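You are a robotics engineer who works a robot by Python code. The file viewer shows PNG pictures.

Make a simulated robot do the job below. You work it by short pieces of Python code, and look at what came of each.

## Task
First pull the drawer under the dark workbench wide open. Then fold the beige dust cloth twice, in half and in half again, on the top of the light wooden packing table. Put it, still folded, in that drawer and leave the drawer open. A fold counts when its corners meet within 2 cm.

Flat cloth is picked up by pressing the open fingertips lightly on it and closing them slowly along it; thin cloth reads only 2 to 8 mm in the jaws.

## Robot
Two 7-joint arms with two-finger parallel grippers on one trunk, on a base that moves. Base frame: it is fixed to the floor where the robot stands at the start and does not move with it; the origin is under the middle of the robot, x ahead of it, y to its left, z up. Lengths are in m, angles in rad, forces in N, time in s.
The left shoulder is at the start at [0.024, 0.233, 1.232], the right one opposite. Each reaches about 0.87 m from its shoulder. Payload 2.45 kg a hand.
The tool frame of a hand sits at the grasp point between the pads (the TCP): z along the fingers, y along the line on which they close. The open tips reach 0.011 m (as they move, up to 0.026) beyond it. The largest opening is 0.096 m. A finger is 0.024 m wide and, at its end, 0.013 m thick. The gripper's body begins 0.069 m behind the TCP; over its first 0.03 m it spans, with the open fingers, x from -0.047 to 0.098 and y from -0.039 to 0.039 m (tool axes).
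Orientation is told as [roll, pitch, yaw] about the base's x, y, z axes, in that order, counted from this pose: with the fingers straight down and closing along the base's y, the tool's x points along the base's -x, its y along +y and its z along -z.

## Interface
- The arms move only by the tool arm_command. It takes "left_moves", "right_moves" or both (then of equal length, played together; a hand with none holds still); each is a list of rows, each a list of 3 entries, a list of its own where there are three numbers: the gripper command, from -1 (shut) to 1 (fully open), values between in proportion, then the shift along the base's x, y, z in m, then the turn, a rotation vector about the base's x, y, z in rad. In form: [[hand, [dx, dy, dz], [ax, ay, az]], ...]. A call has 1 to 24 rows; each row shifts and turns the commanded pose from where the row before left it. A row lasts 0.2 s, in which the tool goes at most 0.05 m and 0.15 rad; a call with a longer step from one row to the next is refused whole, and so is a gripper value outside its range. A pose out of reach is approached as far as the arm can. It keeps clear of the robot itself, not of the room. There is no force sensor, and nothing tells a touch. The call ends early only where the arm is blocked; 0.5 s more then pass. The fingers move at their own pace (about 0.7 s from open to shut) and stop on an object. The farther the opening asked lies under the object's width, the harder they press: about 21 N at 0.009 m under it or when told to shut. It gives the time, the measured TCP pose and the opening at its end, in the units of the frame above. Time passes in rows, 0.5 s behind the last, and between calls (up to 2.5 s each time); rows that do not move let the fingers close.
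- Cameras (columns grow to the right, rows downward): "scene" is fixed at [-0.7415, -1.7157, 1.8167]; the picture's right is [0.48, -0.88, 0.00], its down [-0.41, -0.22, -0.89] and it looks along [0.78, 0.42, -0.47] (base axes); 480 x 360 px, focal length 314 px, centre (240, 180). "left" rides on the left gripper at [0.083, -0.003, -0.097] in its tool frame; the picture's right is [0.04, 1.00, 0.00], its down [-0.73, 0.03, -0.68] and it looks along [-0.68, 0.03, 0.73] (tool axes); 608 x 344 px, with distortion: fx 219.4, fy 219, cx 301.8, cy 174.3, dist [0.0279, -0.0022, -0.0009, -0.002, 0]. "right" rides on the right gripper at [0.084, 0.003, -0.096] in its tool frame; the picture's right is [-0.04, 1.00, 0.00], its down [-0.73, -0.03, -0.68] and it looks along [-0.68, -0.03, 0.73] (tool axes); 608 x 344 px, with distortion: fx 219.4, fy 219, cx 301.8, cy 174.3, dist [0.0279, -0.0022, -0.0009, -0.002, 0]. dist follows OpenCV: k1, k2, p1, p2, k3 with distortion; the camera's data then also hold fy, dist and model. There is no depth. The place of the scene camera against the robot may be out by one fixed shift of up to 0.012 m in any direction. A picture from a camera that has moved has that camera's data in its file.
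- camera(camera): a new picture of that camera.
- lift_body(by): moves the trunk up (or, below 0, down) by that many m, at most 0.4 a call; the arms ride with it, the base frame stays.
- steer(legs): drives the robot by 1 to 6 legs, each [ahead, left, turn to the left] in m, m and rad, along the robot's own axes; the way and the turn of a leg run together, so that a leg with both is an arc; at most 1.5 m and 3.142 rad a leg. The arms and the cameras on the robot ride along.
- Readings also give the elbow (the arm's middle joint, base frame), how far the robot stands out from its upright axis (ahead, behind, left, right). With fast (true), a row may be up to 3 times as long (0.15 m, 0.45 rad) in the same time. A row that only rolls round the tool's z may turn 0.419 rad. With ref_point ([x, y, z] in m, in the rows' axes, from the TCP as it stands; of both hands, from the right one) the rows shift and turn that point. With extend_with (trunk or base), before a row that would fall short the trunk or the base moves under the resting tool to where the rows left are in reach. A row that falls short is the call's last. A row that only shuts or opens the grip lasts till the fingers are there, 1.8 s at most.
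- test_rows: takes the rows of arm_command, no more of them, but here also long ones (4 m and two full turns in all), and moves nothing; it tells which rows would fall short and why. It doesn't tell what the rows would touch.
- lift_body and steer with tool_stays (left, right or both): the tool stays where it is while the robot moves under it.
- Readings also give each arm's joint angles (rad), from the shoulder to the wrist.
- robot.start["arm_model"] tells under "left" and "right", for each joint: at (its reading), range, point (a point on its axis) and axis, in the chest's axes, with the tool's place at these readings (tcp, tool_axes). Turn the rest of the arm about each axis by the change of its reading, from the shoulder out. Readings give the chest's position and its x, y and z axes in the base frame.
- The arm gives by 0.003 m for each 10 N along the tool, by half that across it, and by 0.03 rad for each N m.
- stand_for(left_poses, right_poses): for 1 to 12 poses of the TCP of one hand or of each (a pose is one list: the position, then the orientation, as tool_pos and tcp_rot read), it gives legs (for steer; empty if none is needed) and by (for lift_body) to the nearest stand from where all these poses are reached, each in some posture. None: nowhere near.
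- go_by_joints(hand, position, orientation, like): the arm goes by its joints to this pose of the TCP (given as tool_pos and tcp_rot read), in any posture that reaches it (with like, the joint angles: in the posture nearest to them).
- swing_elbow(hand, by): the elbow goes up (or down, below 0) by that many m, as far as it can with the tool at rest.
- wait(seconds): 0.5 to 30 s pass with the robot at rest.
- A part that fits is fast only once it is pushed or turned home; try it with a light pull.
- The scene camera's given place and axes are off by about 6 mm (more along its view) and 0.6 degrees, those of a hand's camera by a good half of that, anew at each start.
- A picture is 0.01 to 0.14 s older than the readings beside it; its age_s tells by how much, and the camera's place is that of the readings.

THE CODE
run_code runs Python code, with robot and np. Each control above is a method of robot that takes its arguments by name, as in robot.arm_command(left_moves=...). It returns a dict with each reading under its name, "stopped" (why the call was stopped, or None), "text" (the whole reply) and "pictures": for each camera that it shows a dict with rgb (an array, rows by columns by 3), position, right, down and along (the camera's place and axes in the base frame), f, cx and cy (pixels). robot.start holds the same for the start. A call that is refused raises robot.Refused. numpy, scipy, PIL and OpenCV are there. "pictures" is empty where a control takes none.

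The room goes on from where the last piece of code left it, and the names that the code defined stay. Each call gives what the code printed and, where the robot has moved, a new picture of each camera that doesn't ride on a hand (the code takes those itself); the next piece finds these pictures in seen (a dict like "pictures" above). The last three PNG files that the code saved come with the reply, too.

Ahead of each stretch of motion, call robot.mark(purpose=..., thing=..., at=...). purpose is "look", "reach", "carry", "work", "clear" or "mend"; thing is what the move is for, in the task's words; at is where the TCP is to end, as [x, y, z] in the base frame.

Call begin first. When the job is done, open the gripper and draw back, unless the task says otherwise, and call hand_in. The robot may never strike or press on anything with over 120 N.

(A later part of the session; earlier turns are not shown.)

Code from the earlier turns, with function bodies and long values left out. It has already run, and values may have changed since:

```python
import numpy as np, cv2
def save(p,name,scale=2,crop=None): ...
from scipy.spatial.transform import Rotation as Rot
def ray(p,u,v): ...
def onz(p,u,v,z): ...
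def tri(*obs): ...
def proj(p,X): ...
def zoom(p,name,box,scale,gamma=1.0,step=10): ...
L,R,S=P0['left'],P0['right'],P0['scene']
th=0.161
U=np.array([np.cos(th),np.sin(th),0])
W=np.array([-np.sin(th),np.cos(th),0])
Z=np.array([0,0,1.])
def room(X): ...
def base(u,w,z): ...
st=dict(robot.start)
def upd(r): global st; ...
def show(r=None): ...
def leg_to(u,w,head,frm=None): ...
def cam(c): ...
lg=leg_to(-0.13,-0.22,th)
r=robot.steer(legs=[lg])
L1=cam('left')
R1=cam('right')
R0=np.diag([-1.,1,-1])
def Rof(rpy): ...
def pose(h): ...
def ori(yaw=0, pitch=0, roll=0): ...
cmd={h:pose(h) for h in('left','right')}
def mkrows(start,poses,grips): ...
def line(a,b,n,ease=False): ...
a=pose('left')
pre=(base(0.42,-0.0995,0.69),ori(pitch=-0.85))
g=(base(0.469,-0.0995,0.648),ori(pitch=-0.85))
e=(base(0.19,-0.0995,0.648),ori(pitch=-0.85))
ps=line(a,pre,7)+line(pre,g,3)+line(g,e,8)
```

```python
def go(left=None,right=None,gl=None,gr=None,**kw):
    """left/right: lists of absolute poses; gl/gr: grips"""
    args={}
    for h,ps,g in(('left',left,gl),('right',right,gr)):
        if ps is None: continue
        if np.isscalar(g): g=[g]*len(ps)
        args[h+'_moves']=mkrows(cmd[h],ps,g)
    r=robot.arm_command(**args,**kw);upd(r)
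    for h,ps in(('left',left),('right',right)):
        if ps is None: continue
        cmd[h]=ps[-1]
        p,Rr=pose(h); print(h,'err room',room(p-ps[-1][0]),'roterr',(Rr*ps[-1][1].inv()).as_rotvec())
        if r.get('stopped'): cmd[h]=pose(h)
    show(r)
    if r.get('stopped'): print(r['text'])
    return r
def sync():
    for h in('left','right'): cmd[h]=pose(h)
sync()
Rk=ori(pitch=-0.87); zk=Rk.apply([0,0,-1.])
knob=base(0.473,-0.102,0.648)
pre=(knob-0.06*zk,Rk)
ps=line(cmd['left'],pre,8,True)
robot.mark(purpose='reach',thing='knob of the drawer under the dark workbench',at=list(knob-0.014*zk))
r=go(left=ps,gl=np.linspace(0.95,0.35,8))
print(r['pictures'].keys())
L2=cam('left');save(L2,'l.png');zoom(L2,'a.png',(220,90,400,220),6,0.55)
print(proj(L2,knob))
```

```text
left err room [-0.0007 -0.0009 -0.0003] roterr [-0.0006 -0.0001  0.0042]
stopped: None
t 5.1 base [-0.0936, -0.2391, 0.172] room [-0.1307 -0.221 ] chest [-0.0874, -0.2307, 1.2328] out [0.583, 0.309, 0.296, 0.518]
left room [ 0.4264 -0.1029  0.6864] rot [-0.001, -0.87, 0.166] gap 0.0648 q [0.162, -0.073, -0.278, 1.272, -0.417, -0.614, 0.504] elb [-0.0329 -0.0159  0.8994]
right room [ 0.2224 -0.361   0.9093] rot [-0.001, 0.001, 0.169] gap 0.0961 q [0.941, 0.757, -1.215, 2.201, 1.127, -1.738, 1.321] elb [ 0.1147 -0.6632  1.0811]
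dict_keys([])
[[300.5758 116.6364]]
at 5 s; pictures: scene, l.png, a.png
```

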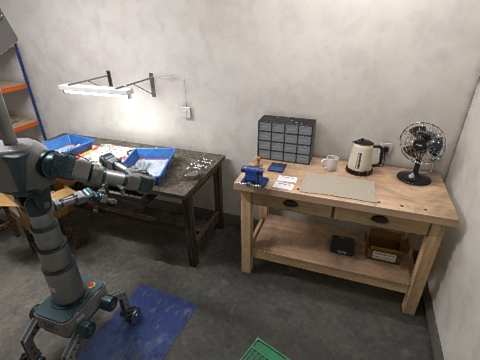

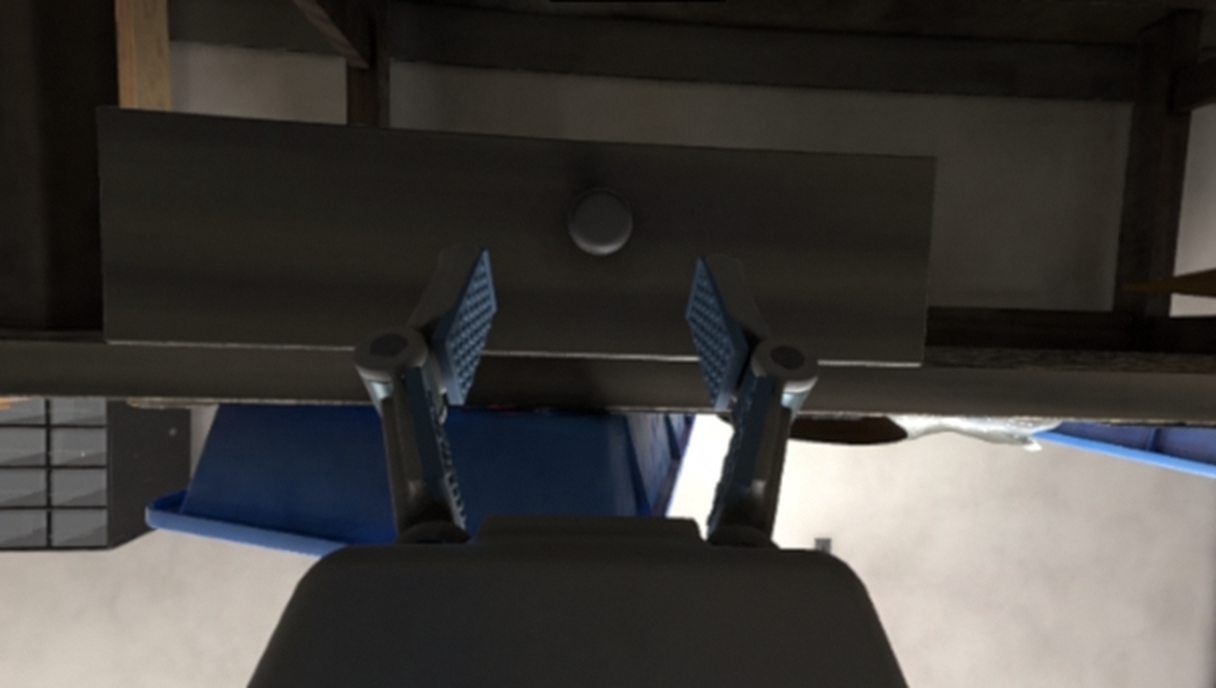

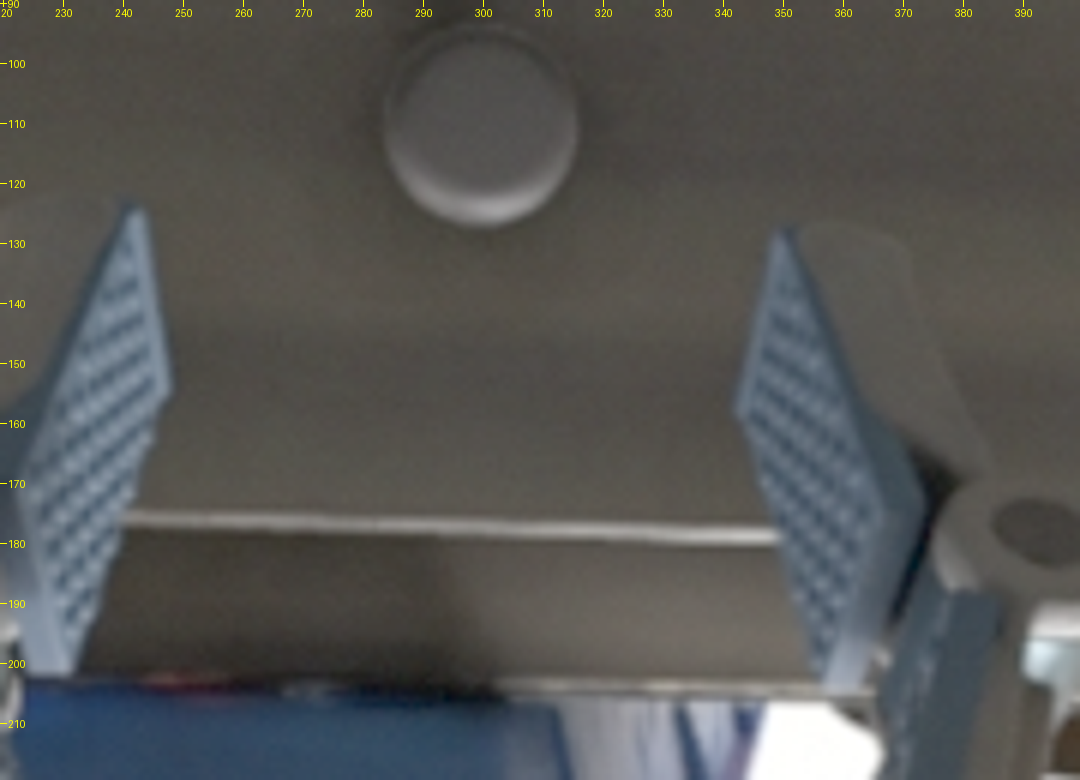

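```python
def rt(*o):
    X,e=tri(*o);return room(X),e
print('knob',rt((L,168.5,112.5),(L1,280,185),(L2,299.7,110)),rt((L1,280,185),(L2,299.7,110)),rt((L,168.5,112.5),(L2,299.7,110)))
print('front TL',rt((L,293,138.5),(L1,376,221),(L2,461,181.5)))
print('front BL',rt((L,294,101),(L1,364,179.5),(L2,467,78)))
print('front BR',rt((L,48,123),(L2,48.5,53.5)))
print('front TR',rt((R,266,164),(L2,52.5,170.5)))
p,Rr=pose('left')
for y in(-0.0324,0.0324):
  for x in(-0.012,0.012):
    print(x,y,proj(L2,p+Rr.apply(R0@np.array([x,y,0.021]))))
```

```text
knob (array([ 0.476 , -0.1041,  0.6434]), [0.001, 0.0022, 0.0018]) (array([ 0.4807, -0.1041,  0.6412]), [0.0014, 0.0014]) (array([ 0.4748, -0.1035,  0.643 ]), [0.0008, 0.0008])
front TL (array([0.4976, 0.0494, 0.6964]), [0.0014, 0.0005, 0.0012])
front BL (array([0.497 , 0.0486, 0.6032]), [0.0012, 0.0013, 0.002])
front BR (array([ 0.4885, -0.3037,  0.6066]), [0.0031, 0.0031])
front TR (array([ 0.4862, -0.302 ,  0.6963]), [0.0027, 0.0027])
-0.012 -0.0324 [[251.2834 157.8865]]
0.012 -0.0324 [[246.6176 126.9193]]
-0.012 0.0324 [[345.5055 160.8542]]
0.012 0.0324 [[352.3606 130.7253]]
at 5 s; pictures: none, as the robot has not moved
```

```python
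knob=base(0.475,-0.1008,0.645)
g=(knob-0.013*zk,Rk)
ps=line(cmd['left'],g,4,True)+[g]
r=go(left=ps,gl=[0.3,0.2,0.1,0.0,-1])
L3=cam('left');save(L3,'l.png');zoom(L3,'a.png',(220,90,400,220),6,0.55)
```

```text
left err room [-0.0007  0.0024 -0.0013] roterr [-0.0013 -0.0002 -0.0025]
stopped: None
t 7.0 base [-0.0936, -0.239, 0.172] room [-0.1307 -0.2209] chest [-0.0867, -0.2307, 1.2307] out [0.626, 0.309, 0.298, 0.518]
left room [ 0.4643 -0.0984  0.6521] rot [-0.002, -0.87, 0.16] gap 0.0255 q [0.323, -0.108, -0.223, 0.937, -0.496, -0.438, 0.579] elb [ 0.0226 -0.0294  0.915 ]
right room [ 0.2225 -0.3605  0.9093] rot [-0.001, 0.001, 0.169] gap 0.0961 q [0.941, 0.757, -1.215, 2.201, 1.127, -1.738, 1.321] elb [ 0.1147 -0.6632  1.0811]
at 7 s; pictures: scene, l.png, a.png
```

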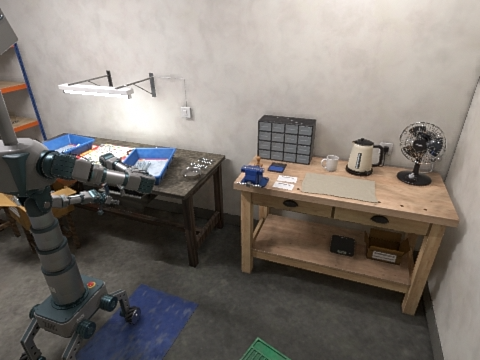

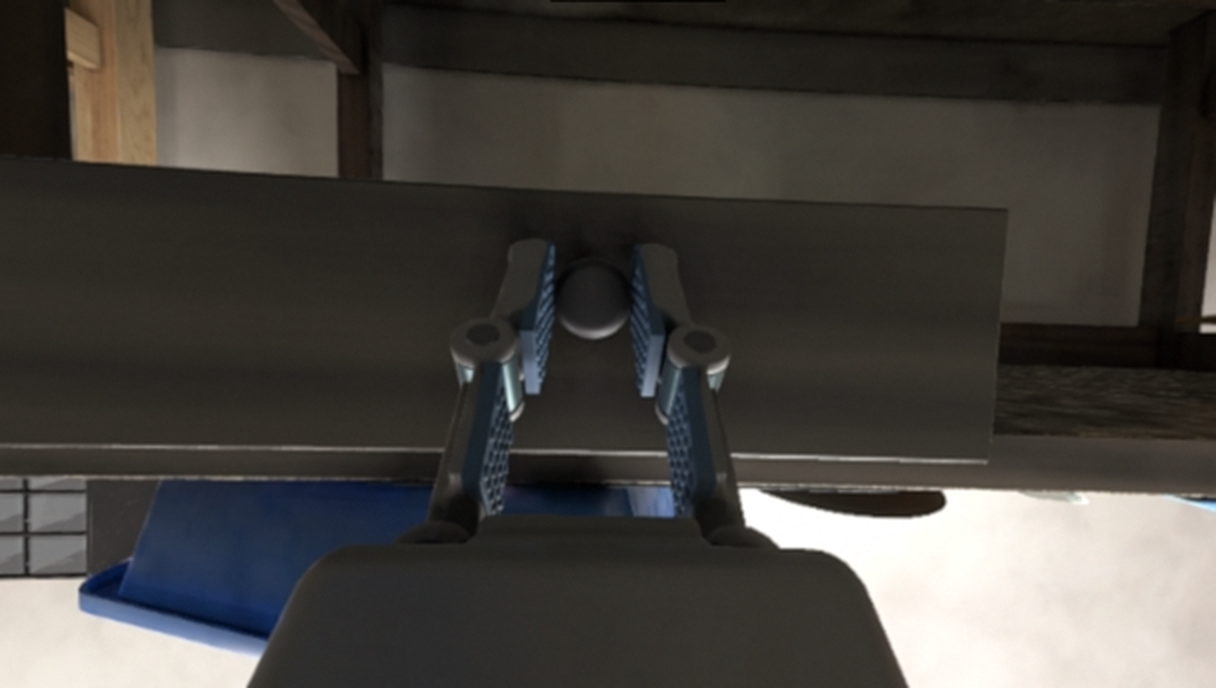

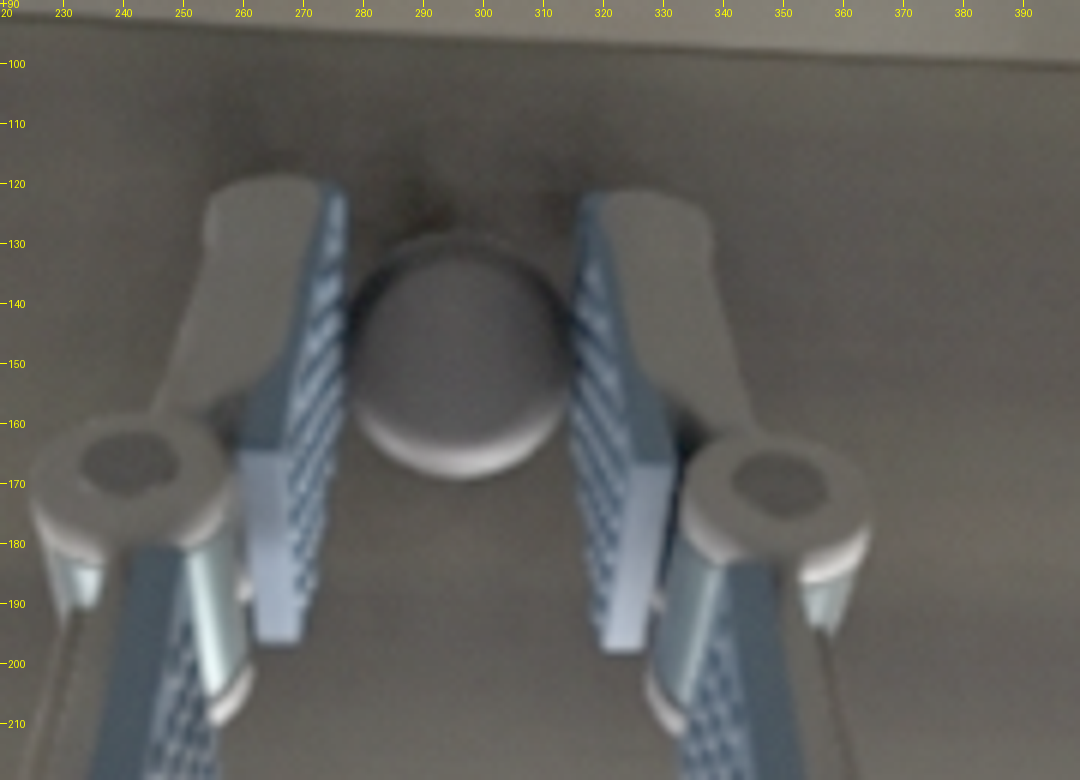

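```python
robot.mark(purpose='work',thing='pull the drawer under the dark workbench wide open',at=list(base(0.26,-0.099,0.652)))
e=(base(0.345,-0.0988,0.6525),Rk)
r=go(left=line(cmd['left'],e,8,True),gl=-1)
L4=cam('left');R4=cam('right');save(L4,'l.png');save(R4,'r.png')
```

```text
left err room [0.0007 0.0008 0.0016] roterr [-0.0011 -0.0052  0.0007]
stopped: None
t 9.0 base [-0.0936, -0.239, 0.172] room [-0.1307 -0.2209] chest [-0.0873, -0.2313, 1.2305] out [0.508, 0.309, 0.296, 0.518]
left room [ 0.3457 -0.098   0.6541] rot [-0.003, -0.875, 0.164] gap 0.0255 q [-0.056, -0.077, -0.253, 1.395, -0.508, -0.518, 0.531] elb [-0.1039 -0.02    0.888 ]
right room [ 0.2222 -0.3609  0.9093] rot [-0.001, 0.001, 0.169] gap 0.0961 q [0.941, 0.757, -1.215, 2.199, 1.129, -1.738, 1.319] elb [ 0.1147 -0.6609  1.0792]
at 9 s; pictures: scene, l.png, r.png
```

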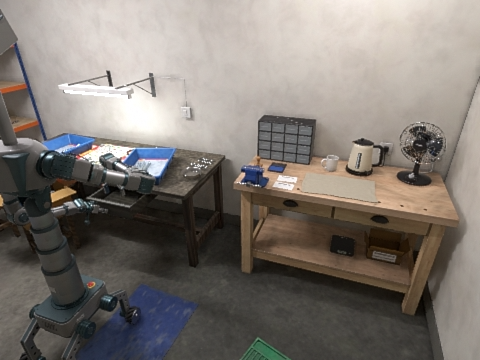

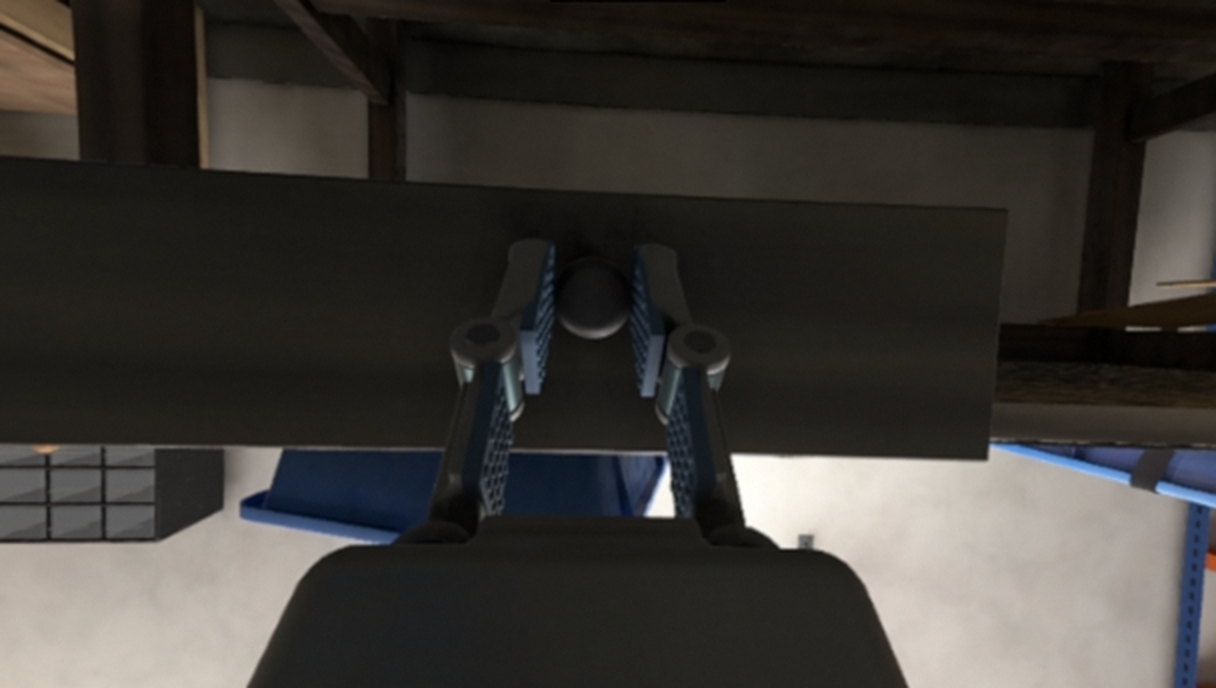

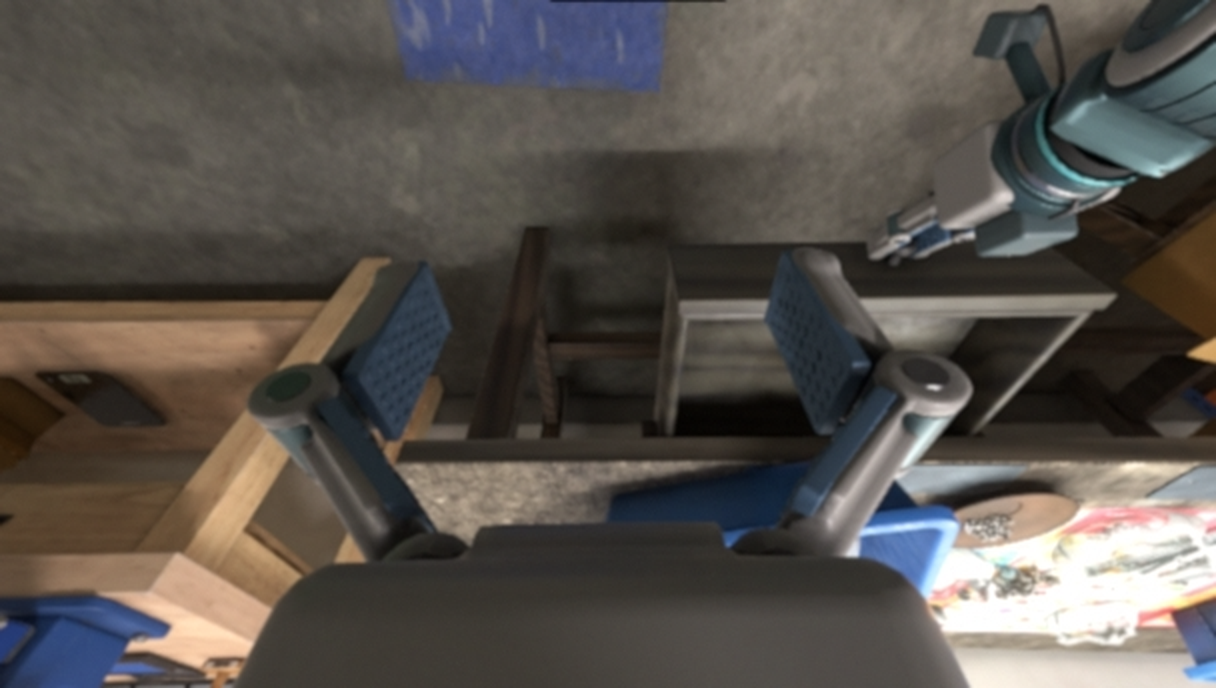

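```python
for i in range(6):
    p0=cmd['left'][0]
    e=(p0-0.024*U,Rk)
    r=robot.arm_command(left_moves=mkrows(cmd['left'],line(cmd['left'],e,2),[-1,-1]));upd(r);cmd['left']=e
    p,Rr=pose('left');er=room(p-e[0]);print(room(p),er,(Rr*Rk.inv()).as_rotvec(),st['left_finger_gap'],r['stopped'])
    if r['stopped'] or er[0]>0.0028 or abs(st['left_finger_gap']-0.0255)>0.002: break
show()
L4=cam('left');R4=cam('right');save(L4,'l.png');save(R4,'r.png')
```

```text
[ 0.3224 -0.0972  0.6535] [0.0014 0.0016 0.001 ] [-0.0011 -0.0052  0.0007] 0.0255 None
[ 0.2981 -0.0969  0.6538] [0.0011 0.0019 0.0013] [-0.0011 -0.0052 -0.0013] 0.0255 None
[ 0.2738 -0.098   0.6521] [ 0.0008  0.0008 -0.0004] [ 0.0013 -0.0038  0.0018] 0.0255 None
[ 0.251  -0.0959  0.6529] [0.002  0.0029 0.0004] [ 0.0025 -0.0036  0.0033] 0.0255 None
[ 0.2363 -0.0983  0.6532] [0.0113 0.0005 0.0007] [ 0.001  -0.01    0.0022] 0.0255 None
t 13.1 base [-0.0933, -0.239, 0.172] room [-0.1304 -0.221 ] chest [-0.0851, -0.23, 1.2321] out [0.402, 0.309, 0.297, 0.517]
left room [ 0.2363 -0.0983  0.6532] rot [-0.001, -0.88, 0.164] gap 0.0255 q [-0.367, -0.075, -0.262, 1.641, -0.641, -0.459, 0.588] elb [-0.2121 -0.0178  0.9045]
right room [ 0.2241 -0.3604  0.9093] rot [-0.001, 0.003, 0.169] gap 0.0961 q [0.941, 0.759, -1.215, 2.199, 1.127, -1.737, 1.318] elb [ 0.1147 -0.6609  1.0792]
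at 13 s; pictures: scene, l.png, r.png
```

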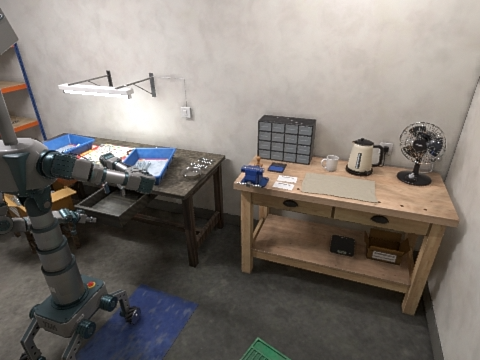

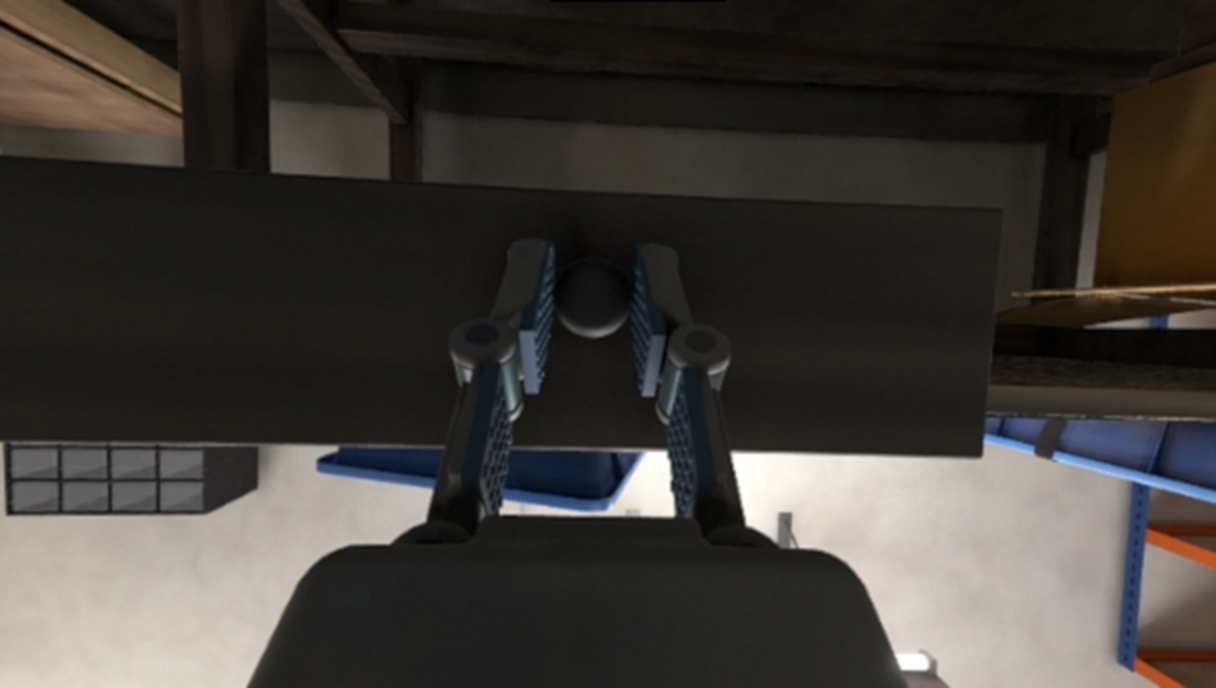

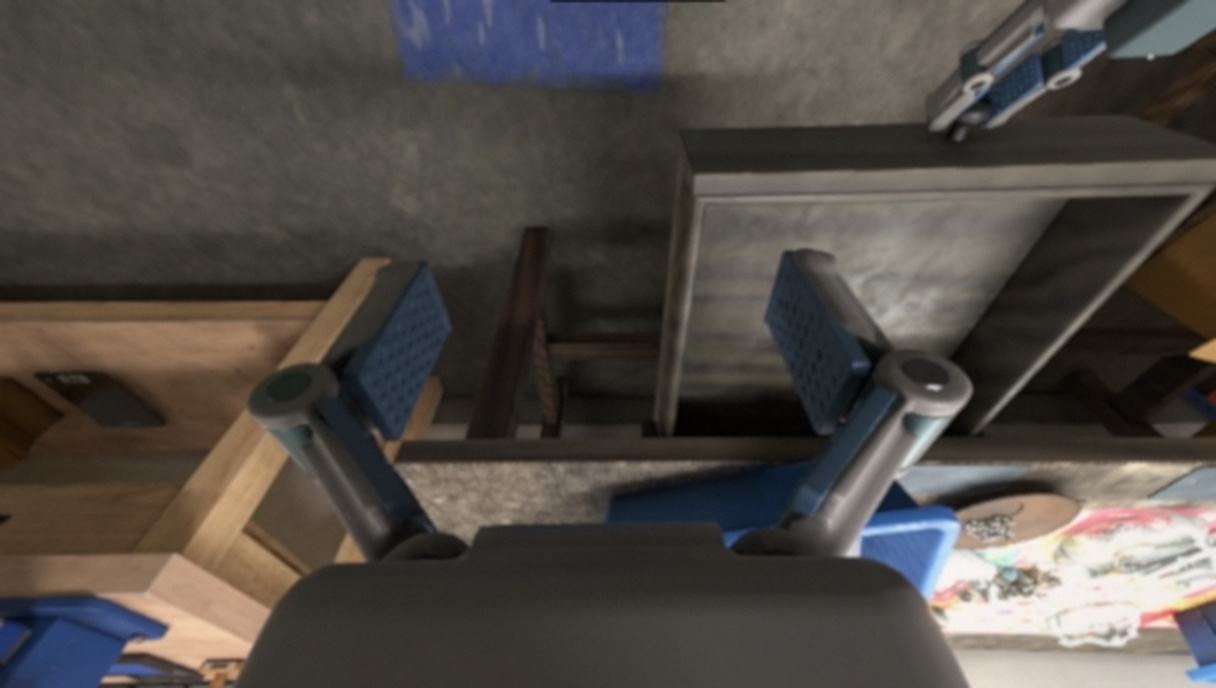

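```python
def onu(p,uu,vv,u):
    o,d=ray(p,uu,vv); return o+d*(u-o@U)/(d@U)
for u in(0.72,0.8,0.88): print('vise top',room(onu(S,250,165.5,u)))
print('mug',room(onz(S,331,170,0.82)),'kettle',room(onz(S,358,175,0.82)),'labels',room(onz(S,296,178,0.82)),room(onz(S,293,189,0.82)))
from scipy.interpolate import CubicSpline
from scipy.spatial.transform import RotationSpline
def smooth(way,n=None,vmax=0.04,wmax=0.12,ease=0.5):
    """flowing path through waypoints [(p,R),...]; first is the start"""
    from scipy.interpolate import PchipInterpolator
    ps=np.array([w[0] for w in way]);Rs=[w[1] for w in way]
    d=[max(np.linalg.norm(ps[i+1]-ps[i])/vmax,(Rs[i+1]*Rs[i].inv()).magnitude()/wmax,1e-3) for i in range(len(way)-1)]
    s_=np.r_[0,np.cumsum(d)]
    rv=np.array([(r*Rs[0].inv()).as_rotvec() for r in Rs])
    f=PchipInterpolator(s_,np.c_[ps,rv])
    if n is None: n=int(np.ceil(s_[-1]*1.2))
    t=np.arange(1,n+1)/n; t=(1-ease)*t+ease*t*t*(3-2*t)
    return [(x[:3],Rot.from_rotvec(x[3:])*Rs[0]) for x in f(t*s_[-1])]
def chk(start,ps):
    rows=mkrows(start,ps,[0]*len(ps));return len(rows),max(np.linalg.norm(r[1]) for r in rows),max(np.linalg.norm(r[2]) for r in rows)
a=cmd['left']
wl=[a,(base(0.205,-0.095,0.68),Rk),(base(0.195,-0.08,0.78),ori(pitch=-0.65)),(base(0.22,-0.04,1.02),ori())]
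pl=[a]+smooth(wl,n=14)
b=cmd['right']
pr=[b]+smooth([b,(base(0.22,-0.40,1.02),ori(yaw=-0.8))],n=14)
print(chk(a,pl),chk(b,pr))
print(robot.test_rows(left_moves=mkrows(a,pl,[0]*15),right_moves=mkrows(b,pr,[1]*15))['text'])
```

```text
vise top [ 0.72   -1.0382  0.9714]
vise top [ 0.8    -1.0134  0.9322]
vise top [ 0.88   -0.9885  0.893 ]
mug [ 1.1499 -1.5208  0.82  ] kettle [ 1.1297 -1.7072  0.82  ] labels [ 0.94   -1.3038  0.82  ] [ 0.7793 -1.3135  0.82  ]
(15, np.float64(0.033688994101884834), np.float64(0.08904656743805736)) (15, np.float64(0.010272043734326204), np.float64(0.07184854495948954))
every row is in reach
at 13 s; pictures: scene
```

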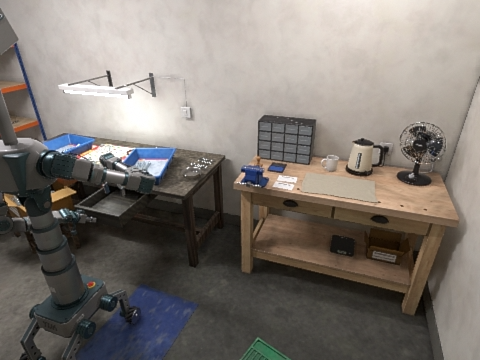

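```python
robot.mark(purpose='clear',thing='drawer under the dark workbench',at=list(base(0.22,-0.04,1.02)))
a2=(a[0]+0.007*U,Rk)
wl=[a2,(base(0.205,-0.095,0.68),Rk),(base(0.195,-0.08,0.78),ori(pitch=-0.65)),(base(0.22,-0.04,1.02),ori())]
pl=[a2,a2]+smooth(wl,n=14)
pr=[b,b]+smooth([b,(base(0.22,-0.40,1.02),ori(yaw=-0.8))],n=14)
r=go(left=pl,right=pr,gl=[-1,0.2]+[0.2]*14,gr=list(np.r_[1,1,np.linspace(1,0.2,14)]))
L5=cam('left');R5=cam('right');save(L5,'l.png');save(R5,'r.png')
```

```text
left err room [-0.0187 -0.0225 -0.1154] roterr [ 0.0558 -0.3323  0.0051]
right err room [ 0.002   0.0091 -0.0271] roterr [-0.0052  0.0031  0.197 ]
stopped: None
t 17.2 base [-0.0936, -0.239, 0.172] room [-0.1307 -0.2209] chest [-0.088, -0.2321, 1.2308] out [0.4, 0.309, 0.305, 0.546]
left room [ 0.2013 -0.0625  0.9046] rot [0.001, -0.337, 0.166] gap 0.0575 q [-0.094, -0.298, -0.188, 2.44, -0.387, -1.993, -0.126] elb [-0.1175 -0.0948  0.9026]
right room [ 0.222  -0.3909  0.9929] rot [-0.006, 0.0, -0.442] gap 0.0692 q [1.157, 0.864, -1.185, 2.285, 1.389, -1.787, 1.958] elb [ 0.1241 -0.6901  1.1429]
at 17 s; pictures: scene, l.png, r.png
```

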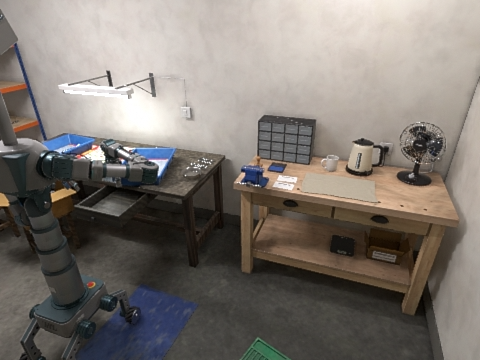

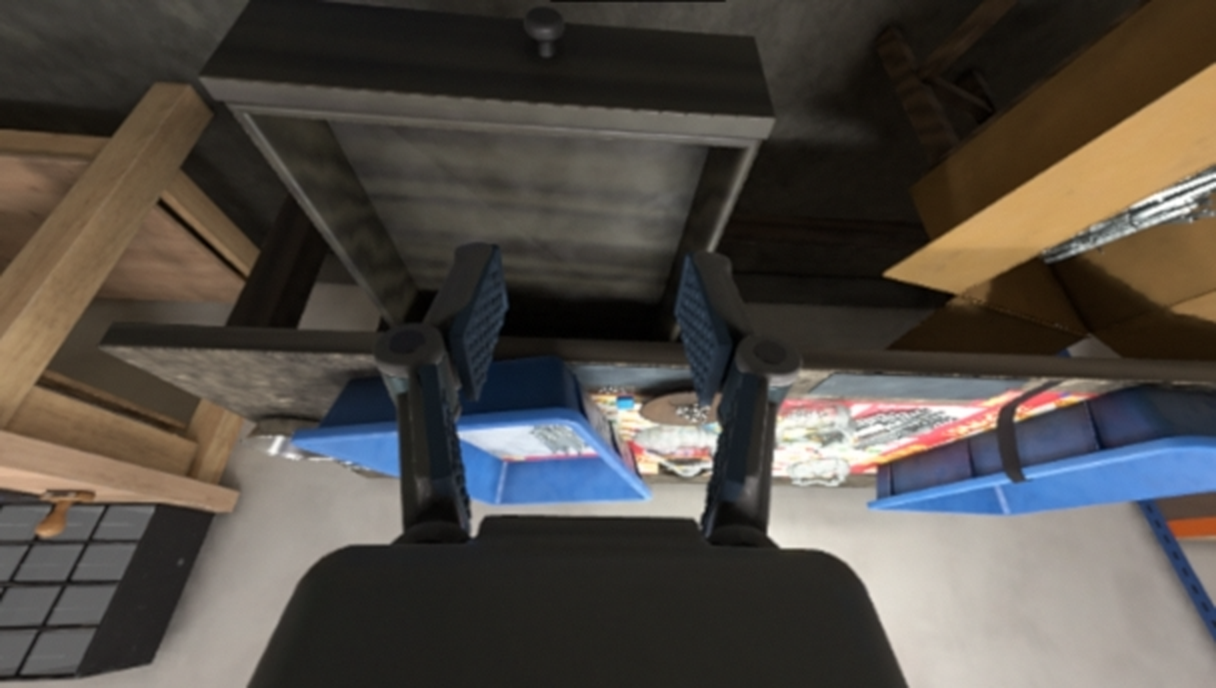

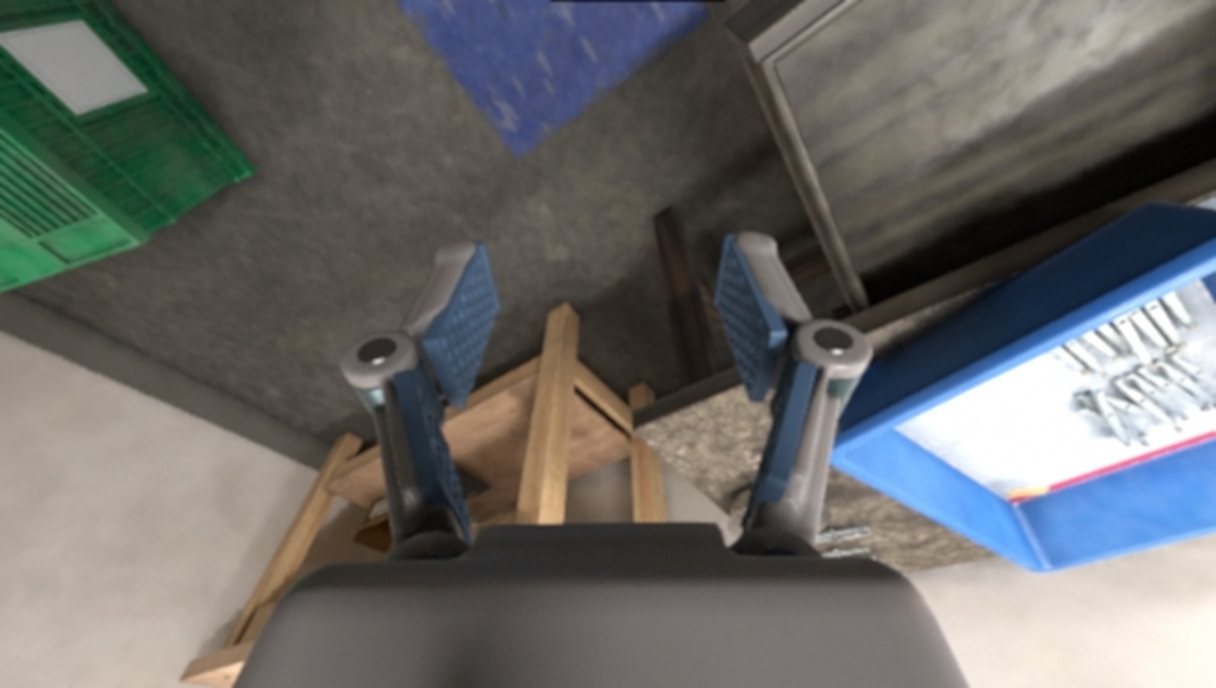

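```python
print(r['text'][:600]); sync()
zoom(R5,'a.png',(0,0,200,170),6,0.8)
zoom(L5,'b.png',(40,0,420,190),3,0.6)
print('crate top corner',rt((S,258,338),(R5,70,121.5)))
print('crate foot',room(onz(R5,127,87,0)),room(onz(R5,57,0,0)))
print('mat',room(onz(R5,259,78,0)),'bench leg',room(onz(R5,334,104,0)),'table leg',room(onz(R5,283,151,0)),room(onz(R5,174,216,0)))
print('knob',room(onz(L5,272,12,0.645)))
for q in[(100,39),(387,59),(121,56),(373,74)]: print(q,room(onz(L5,*q,0.698)))
```

```text
t: 17.2
left_tool_pos: [0.2087, -0.0294, 0.9046]
left_tcp_rot: [0.001, -0.337, 0.166]
left_finger_gap: 0.0575
left_joint angles: [-0.094, -0.298, -0.188, 2.44, -0.387, -1.993, -0.126]
left_elbow: [-0.1008, -0.1124, 0.9026]
left hand out of reach, approached as far as the arm can: row 12 (row 12: the arm would meet the robot's body; short by 0.026 m and 0.07 rad)
right_tool_pos: [0.2818, -0.3503, 0.9929]
right_tcp_rot: [-0.006, 0.0, -0.442]
right_finger_gap: 0.0692
right_joint angles: [1.157, 0.864, -1.185, 2.285, 1.389, -1.787, 1.958]
right_elbow: [0.2331, -0.6613, 1.1429]
left joints allow a 
crate top corner (array([-0.0074, -1.3066,  0.3492]), [0.0212, 0.0212])
crate foot [-0.0165 -1.2888  0.    ] [-0.3245 -1.1579  0.    ]
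mat [ 0.3305 -0.7388  0.    ] bench leg [ 0.6563 -0.5178  0.    ] table leg [ 0.73  -0.927  0.   ] [ 0.7087 -2.0653  0.    ]
knob [ 0.2514 -0.1025  0.645 ]
(100, 39) [ 0.2681 -0.3068  0.698 ]
(387, 59) [0.2725 0.0496 0.698 ]
(121, 56) [ 0.2889 -0.2968  0.698 ]
(373, 74) [0.2953 0.0388 0.698 ]
at 17 s; pictures: a.png, b.png
```

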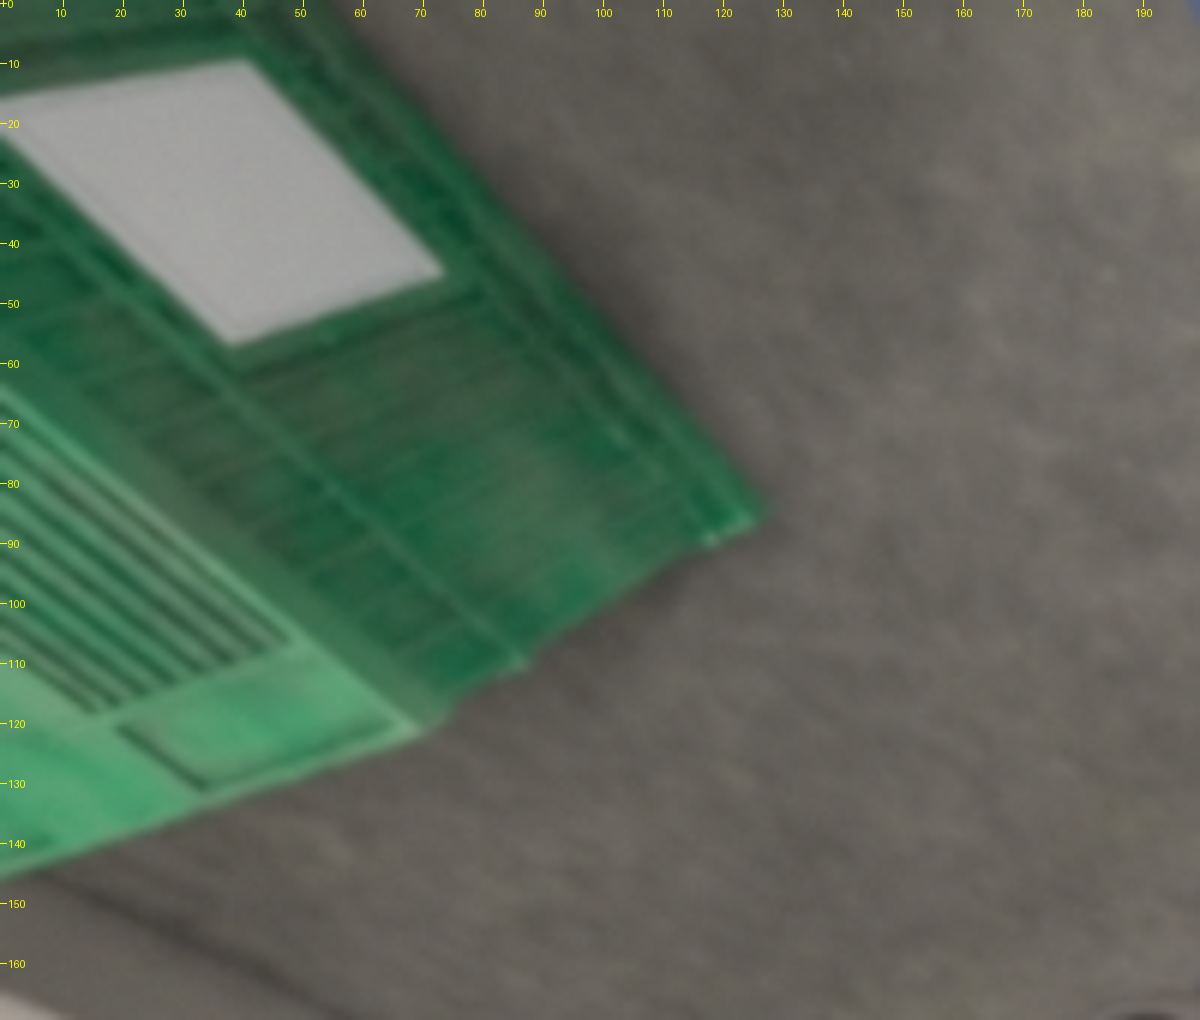

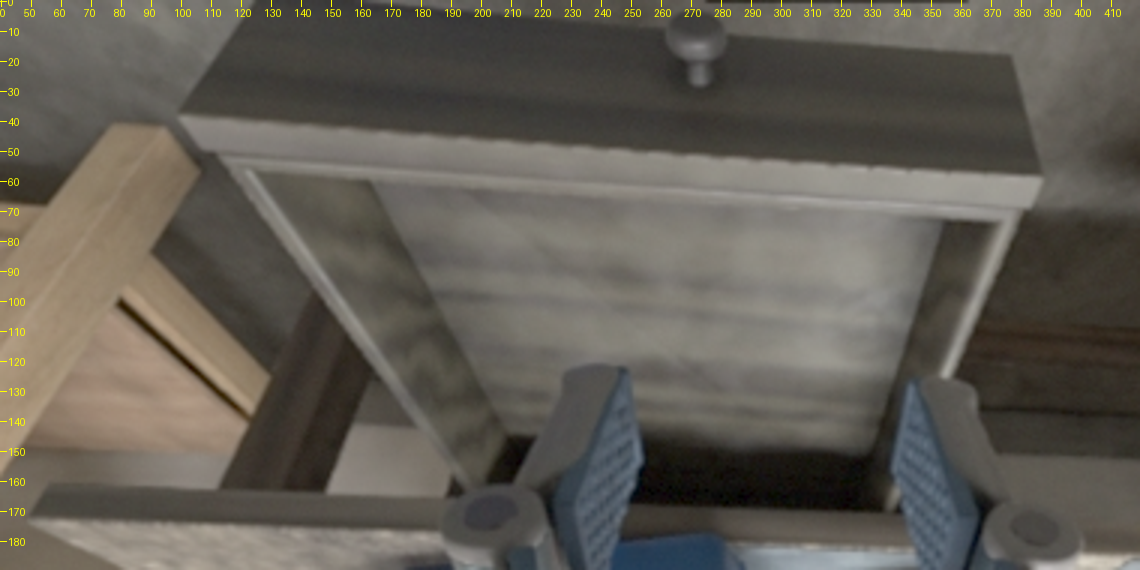

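```python
robot.mark(purpose='clear',thing='drawer under the dark workbench',at=list(base(0.21,-0.03,1.04)))
tp=base(0.21,-0.03,1.04)
r=robot.go_by_joints(hand='left',position=list(tp),orientation=[0,0,th],like=[1.25,0.9,-1.15,2.3,1.45,-1.8,1.45]);show(r);sync()
_go=go
def go(left=None,right=None,gl=None,gr=None,**kw):
    r=_go(left,right,gl,gr,**kw)
    if 'out of reach' in r['text'] or 'short' in r['text']:
        print('SHORT:',[l for l in r['text'].split('\n') if 'reach' in l or 'short' in l]); sync()
    return r
r=go(right=line(cmd['right'],(base(0.21,-0.41,1.04),ori()),6,True),gr=0.2)
```

```text
stopped: None
t 20.6 base [-0.0937, -0.2391, 0.172] room [-0.1308 -0.221 ] chest [-0.0869, -0.2303, 1.2309] out [0.4, 0.308, 0.558, 0.546]
left room [ 0.2109 -0.0291  1.0405] rot [0.002, 0.0, 0.157] gap 0.0575 q [1.347, 0.888, -1.234, 2.325, 1.555, -1.785, 1.393] elb [0.1231 0.2656 1.1819]
right room [ 0.2219 -0.391   0.9932] rot [-0.006, 0.0, -0.442] gap 0.0692 q [1.155, 0.873, -1.182, 2.292, 1.391, -1.785, 1.957] elb [ 0.121  -0.6917  1.1413]
right err room [-0.0007 -0.0001  0.0003] roterr [ 0.0043 -0.0013  0.    ]
stopped: None
t 22.2 base [-0.0936, -0.239, 0.172] room [-0.1307 -0.2209] chest [-0.0873, -0.2304, 1.2329] out [0.391, 0.308, 0.558, 0.565]
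left room [ 0.2102 -0.0306  1.0396] rot [0.002, 0.001, 0.165] gap 0.0575 q [1.342, 0.888, -1.236, 2.323, 1.548, -1.782, 1.4] elb [0.1201 0.2652 1.1845]
right room [ 0.2093 -0.4101  1.0403] rot [0.004, -0.002, 0.161] gap 0.0572 q [1.299, 0.96, -1.189, 2.353, 1.545, -1.778, 1.367] elb [ 0.1091 -0.7125  1.1816]
at 22 s; pictures: scene
```

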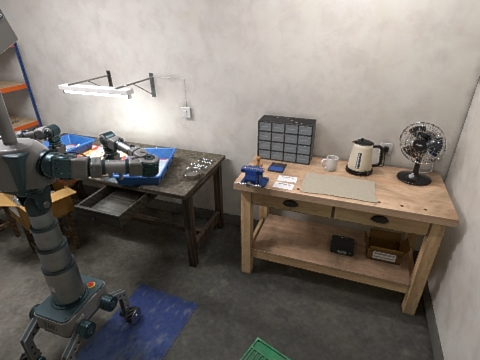

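```python
robot.mark(purpose='reach',thing='beige dust cloth',at=list(base(0.73,-1.40,1.04)))
l1=leg_to(0.36,-0.98,th); f1=list(base(0.36,-0.98,0)[:2])+[th]
l2=leg_to(0.39,-1.585,th,f1);print(l1,l2)
r=robot.steer(legs=[l1,l2]);show(r);sync();print(r['text'][-400:])
L6=cam('left');R6=cam('right');S6=cam('scene');save(L6,'l.png');save(R6,'r.png')
```

```text
[0.48652252203206825, -0.7617866649275918, -0.010999999999999982] [0.030000000000000138, -0.6050000000000001, 0.0]
stopped: None
t 30.1 base [0.6376, -1.4877, 0.174] room [ 0.3909 -1.5707] chest [0.6457, -1.488, 1.2329] out [0.391, 0.298, 0.558, 0.566]
left room [ 0.7317 -1.3845  1.0392] rot [-0.002, 0.001, 0.17] gap 0.0575 q [1.337, 0.906, -1.234, 2.321, 1.548, -1.775, 1.382] elb [ 0.6383 -1.0835  1.1847]
right room [ 0.7315 -1.7653  1.0401] rot [0.005, -0.001, 0.163] gap 0.0572 q [1.302, 0.942, -1.19, 2.342, 1.548, -1.785, 1.375] elb [ 0.6383 -2.066   1.1822]
]
right_finger_gap: 0.0572
right_joint angles: [1.302, 0.942, -1.19, 2.342, 1.548, -1.785, 1.375]
right_elbow: [0.9612, -1.937, 1.1822]
trunk travel left (down, up): [-0.4, 0.167]
robot x, y, heading: [0.6376, -1.4877, 0.174]
stands out: [0.391, 0.298, 0.558, 0.566]
chest position: [0.6457, -1.488, 1.2329]
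chest axes: [[0.9848, 0.1724, -0.0219], [-0.1725, 0.985, -0.0006], [0.0215, 0.0044, 0.9998]]
at 30 s; pictures: scene, l.png, r.png
```

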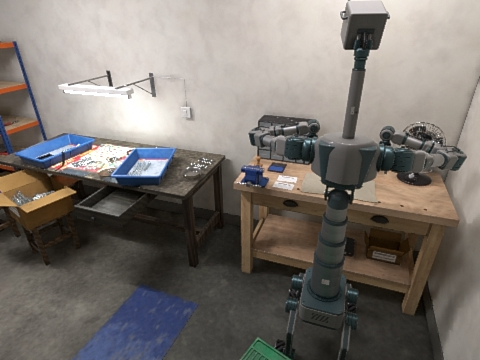

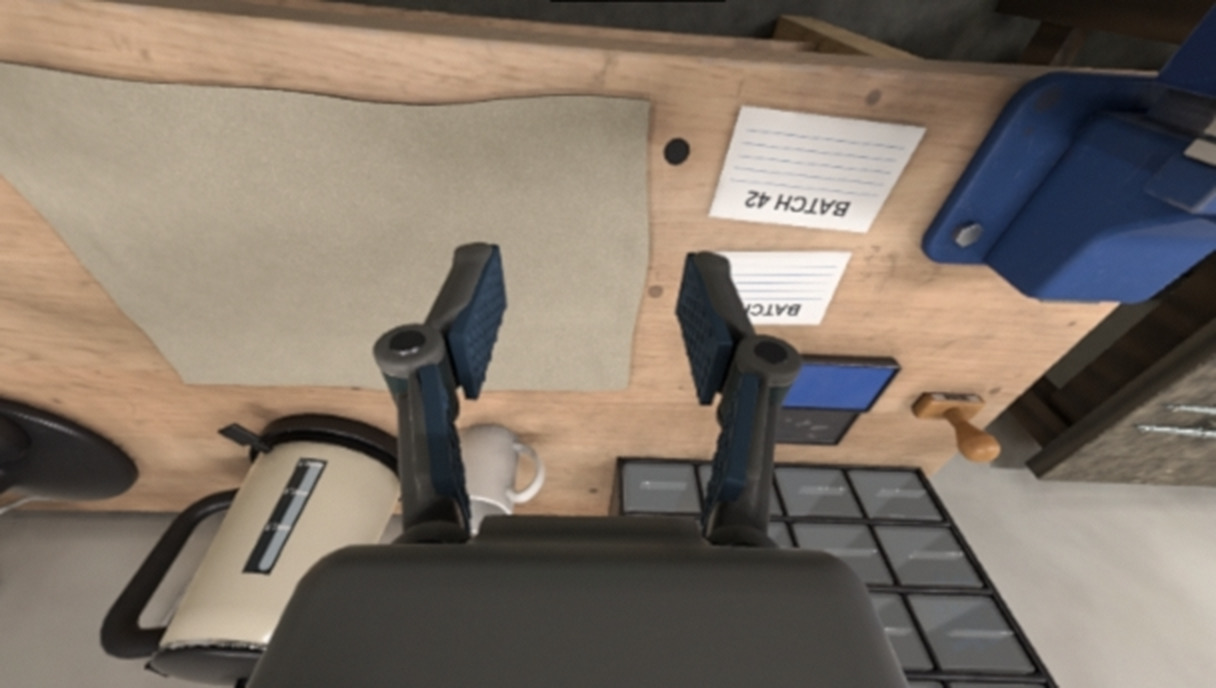

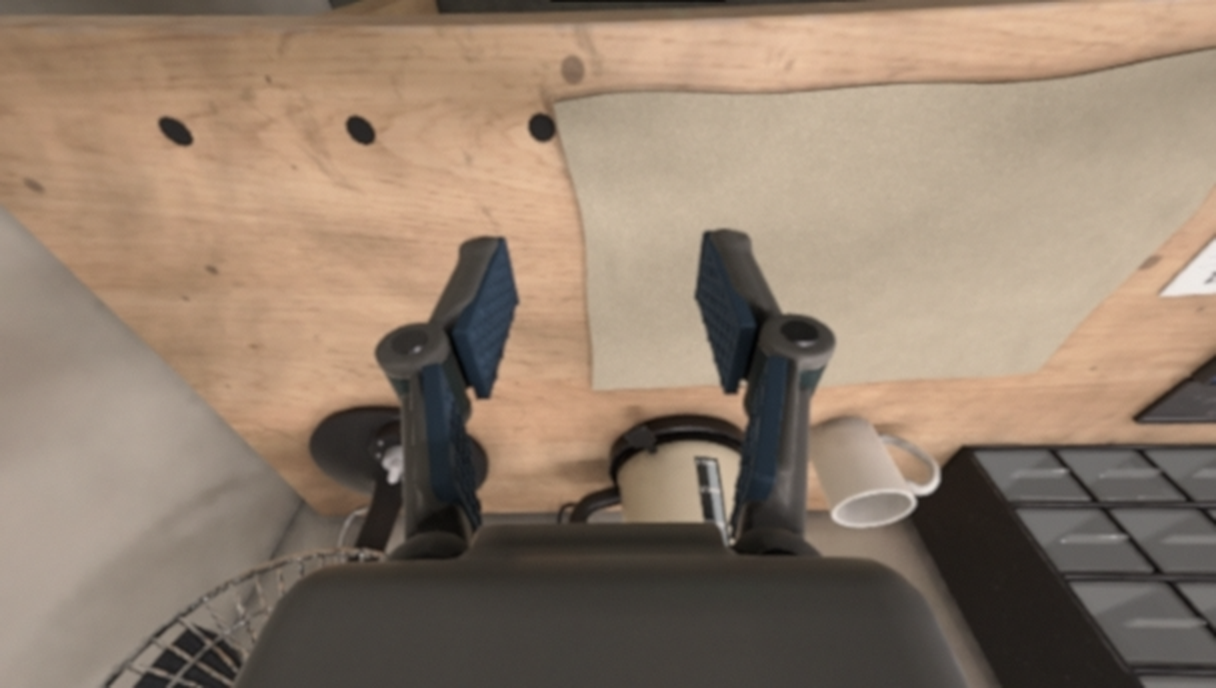

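```python
zoom(L6,'a.png',(60,20,400,240),4,1)
zoom(R6,'b.png',(250,10,608,240),4,1)
print('BL',rt((L6,314,194),(R6,519.5,186)),'BR',rt((L6,92,191),(R6,296,194)),'knot',rt((L6,327.5,145.5),(R6,574.5,131)))
```

```text
BL (array([ 0.9795, -1.3471,  0.8344]), [0.0003, 0.0003]) BR (array([ 0.9942, -1.7863,  0.8285]), [0.0028, 0.0028]) knot (array([ 0.861 , -1.3343,  0.8295]), [0.0016, 0.0016])
at 30 s; pictures: a.png, b.png
```

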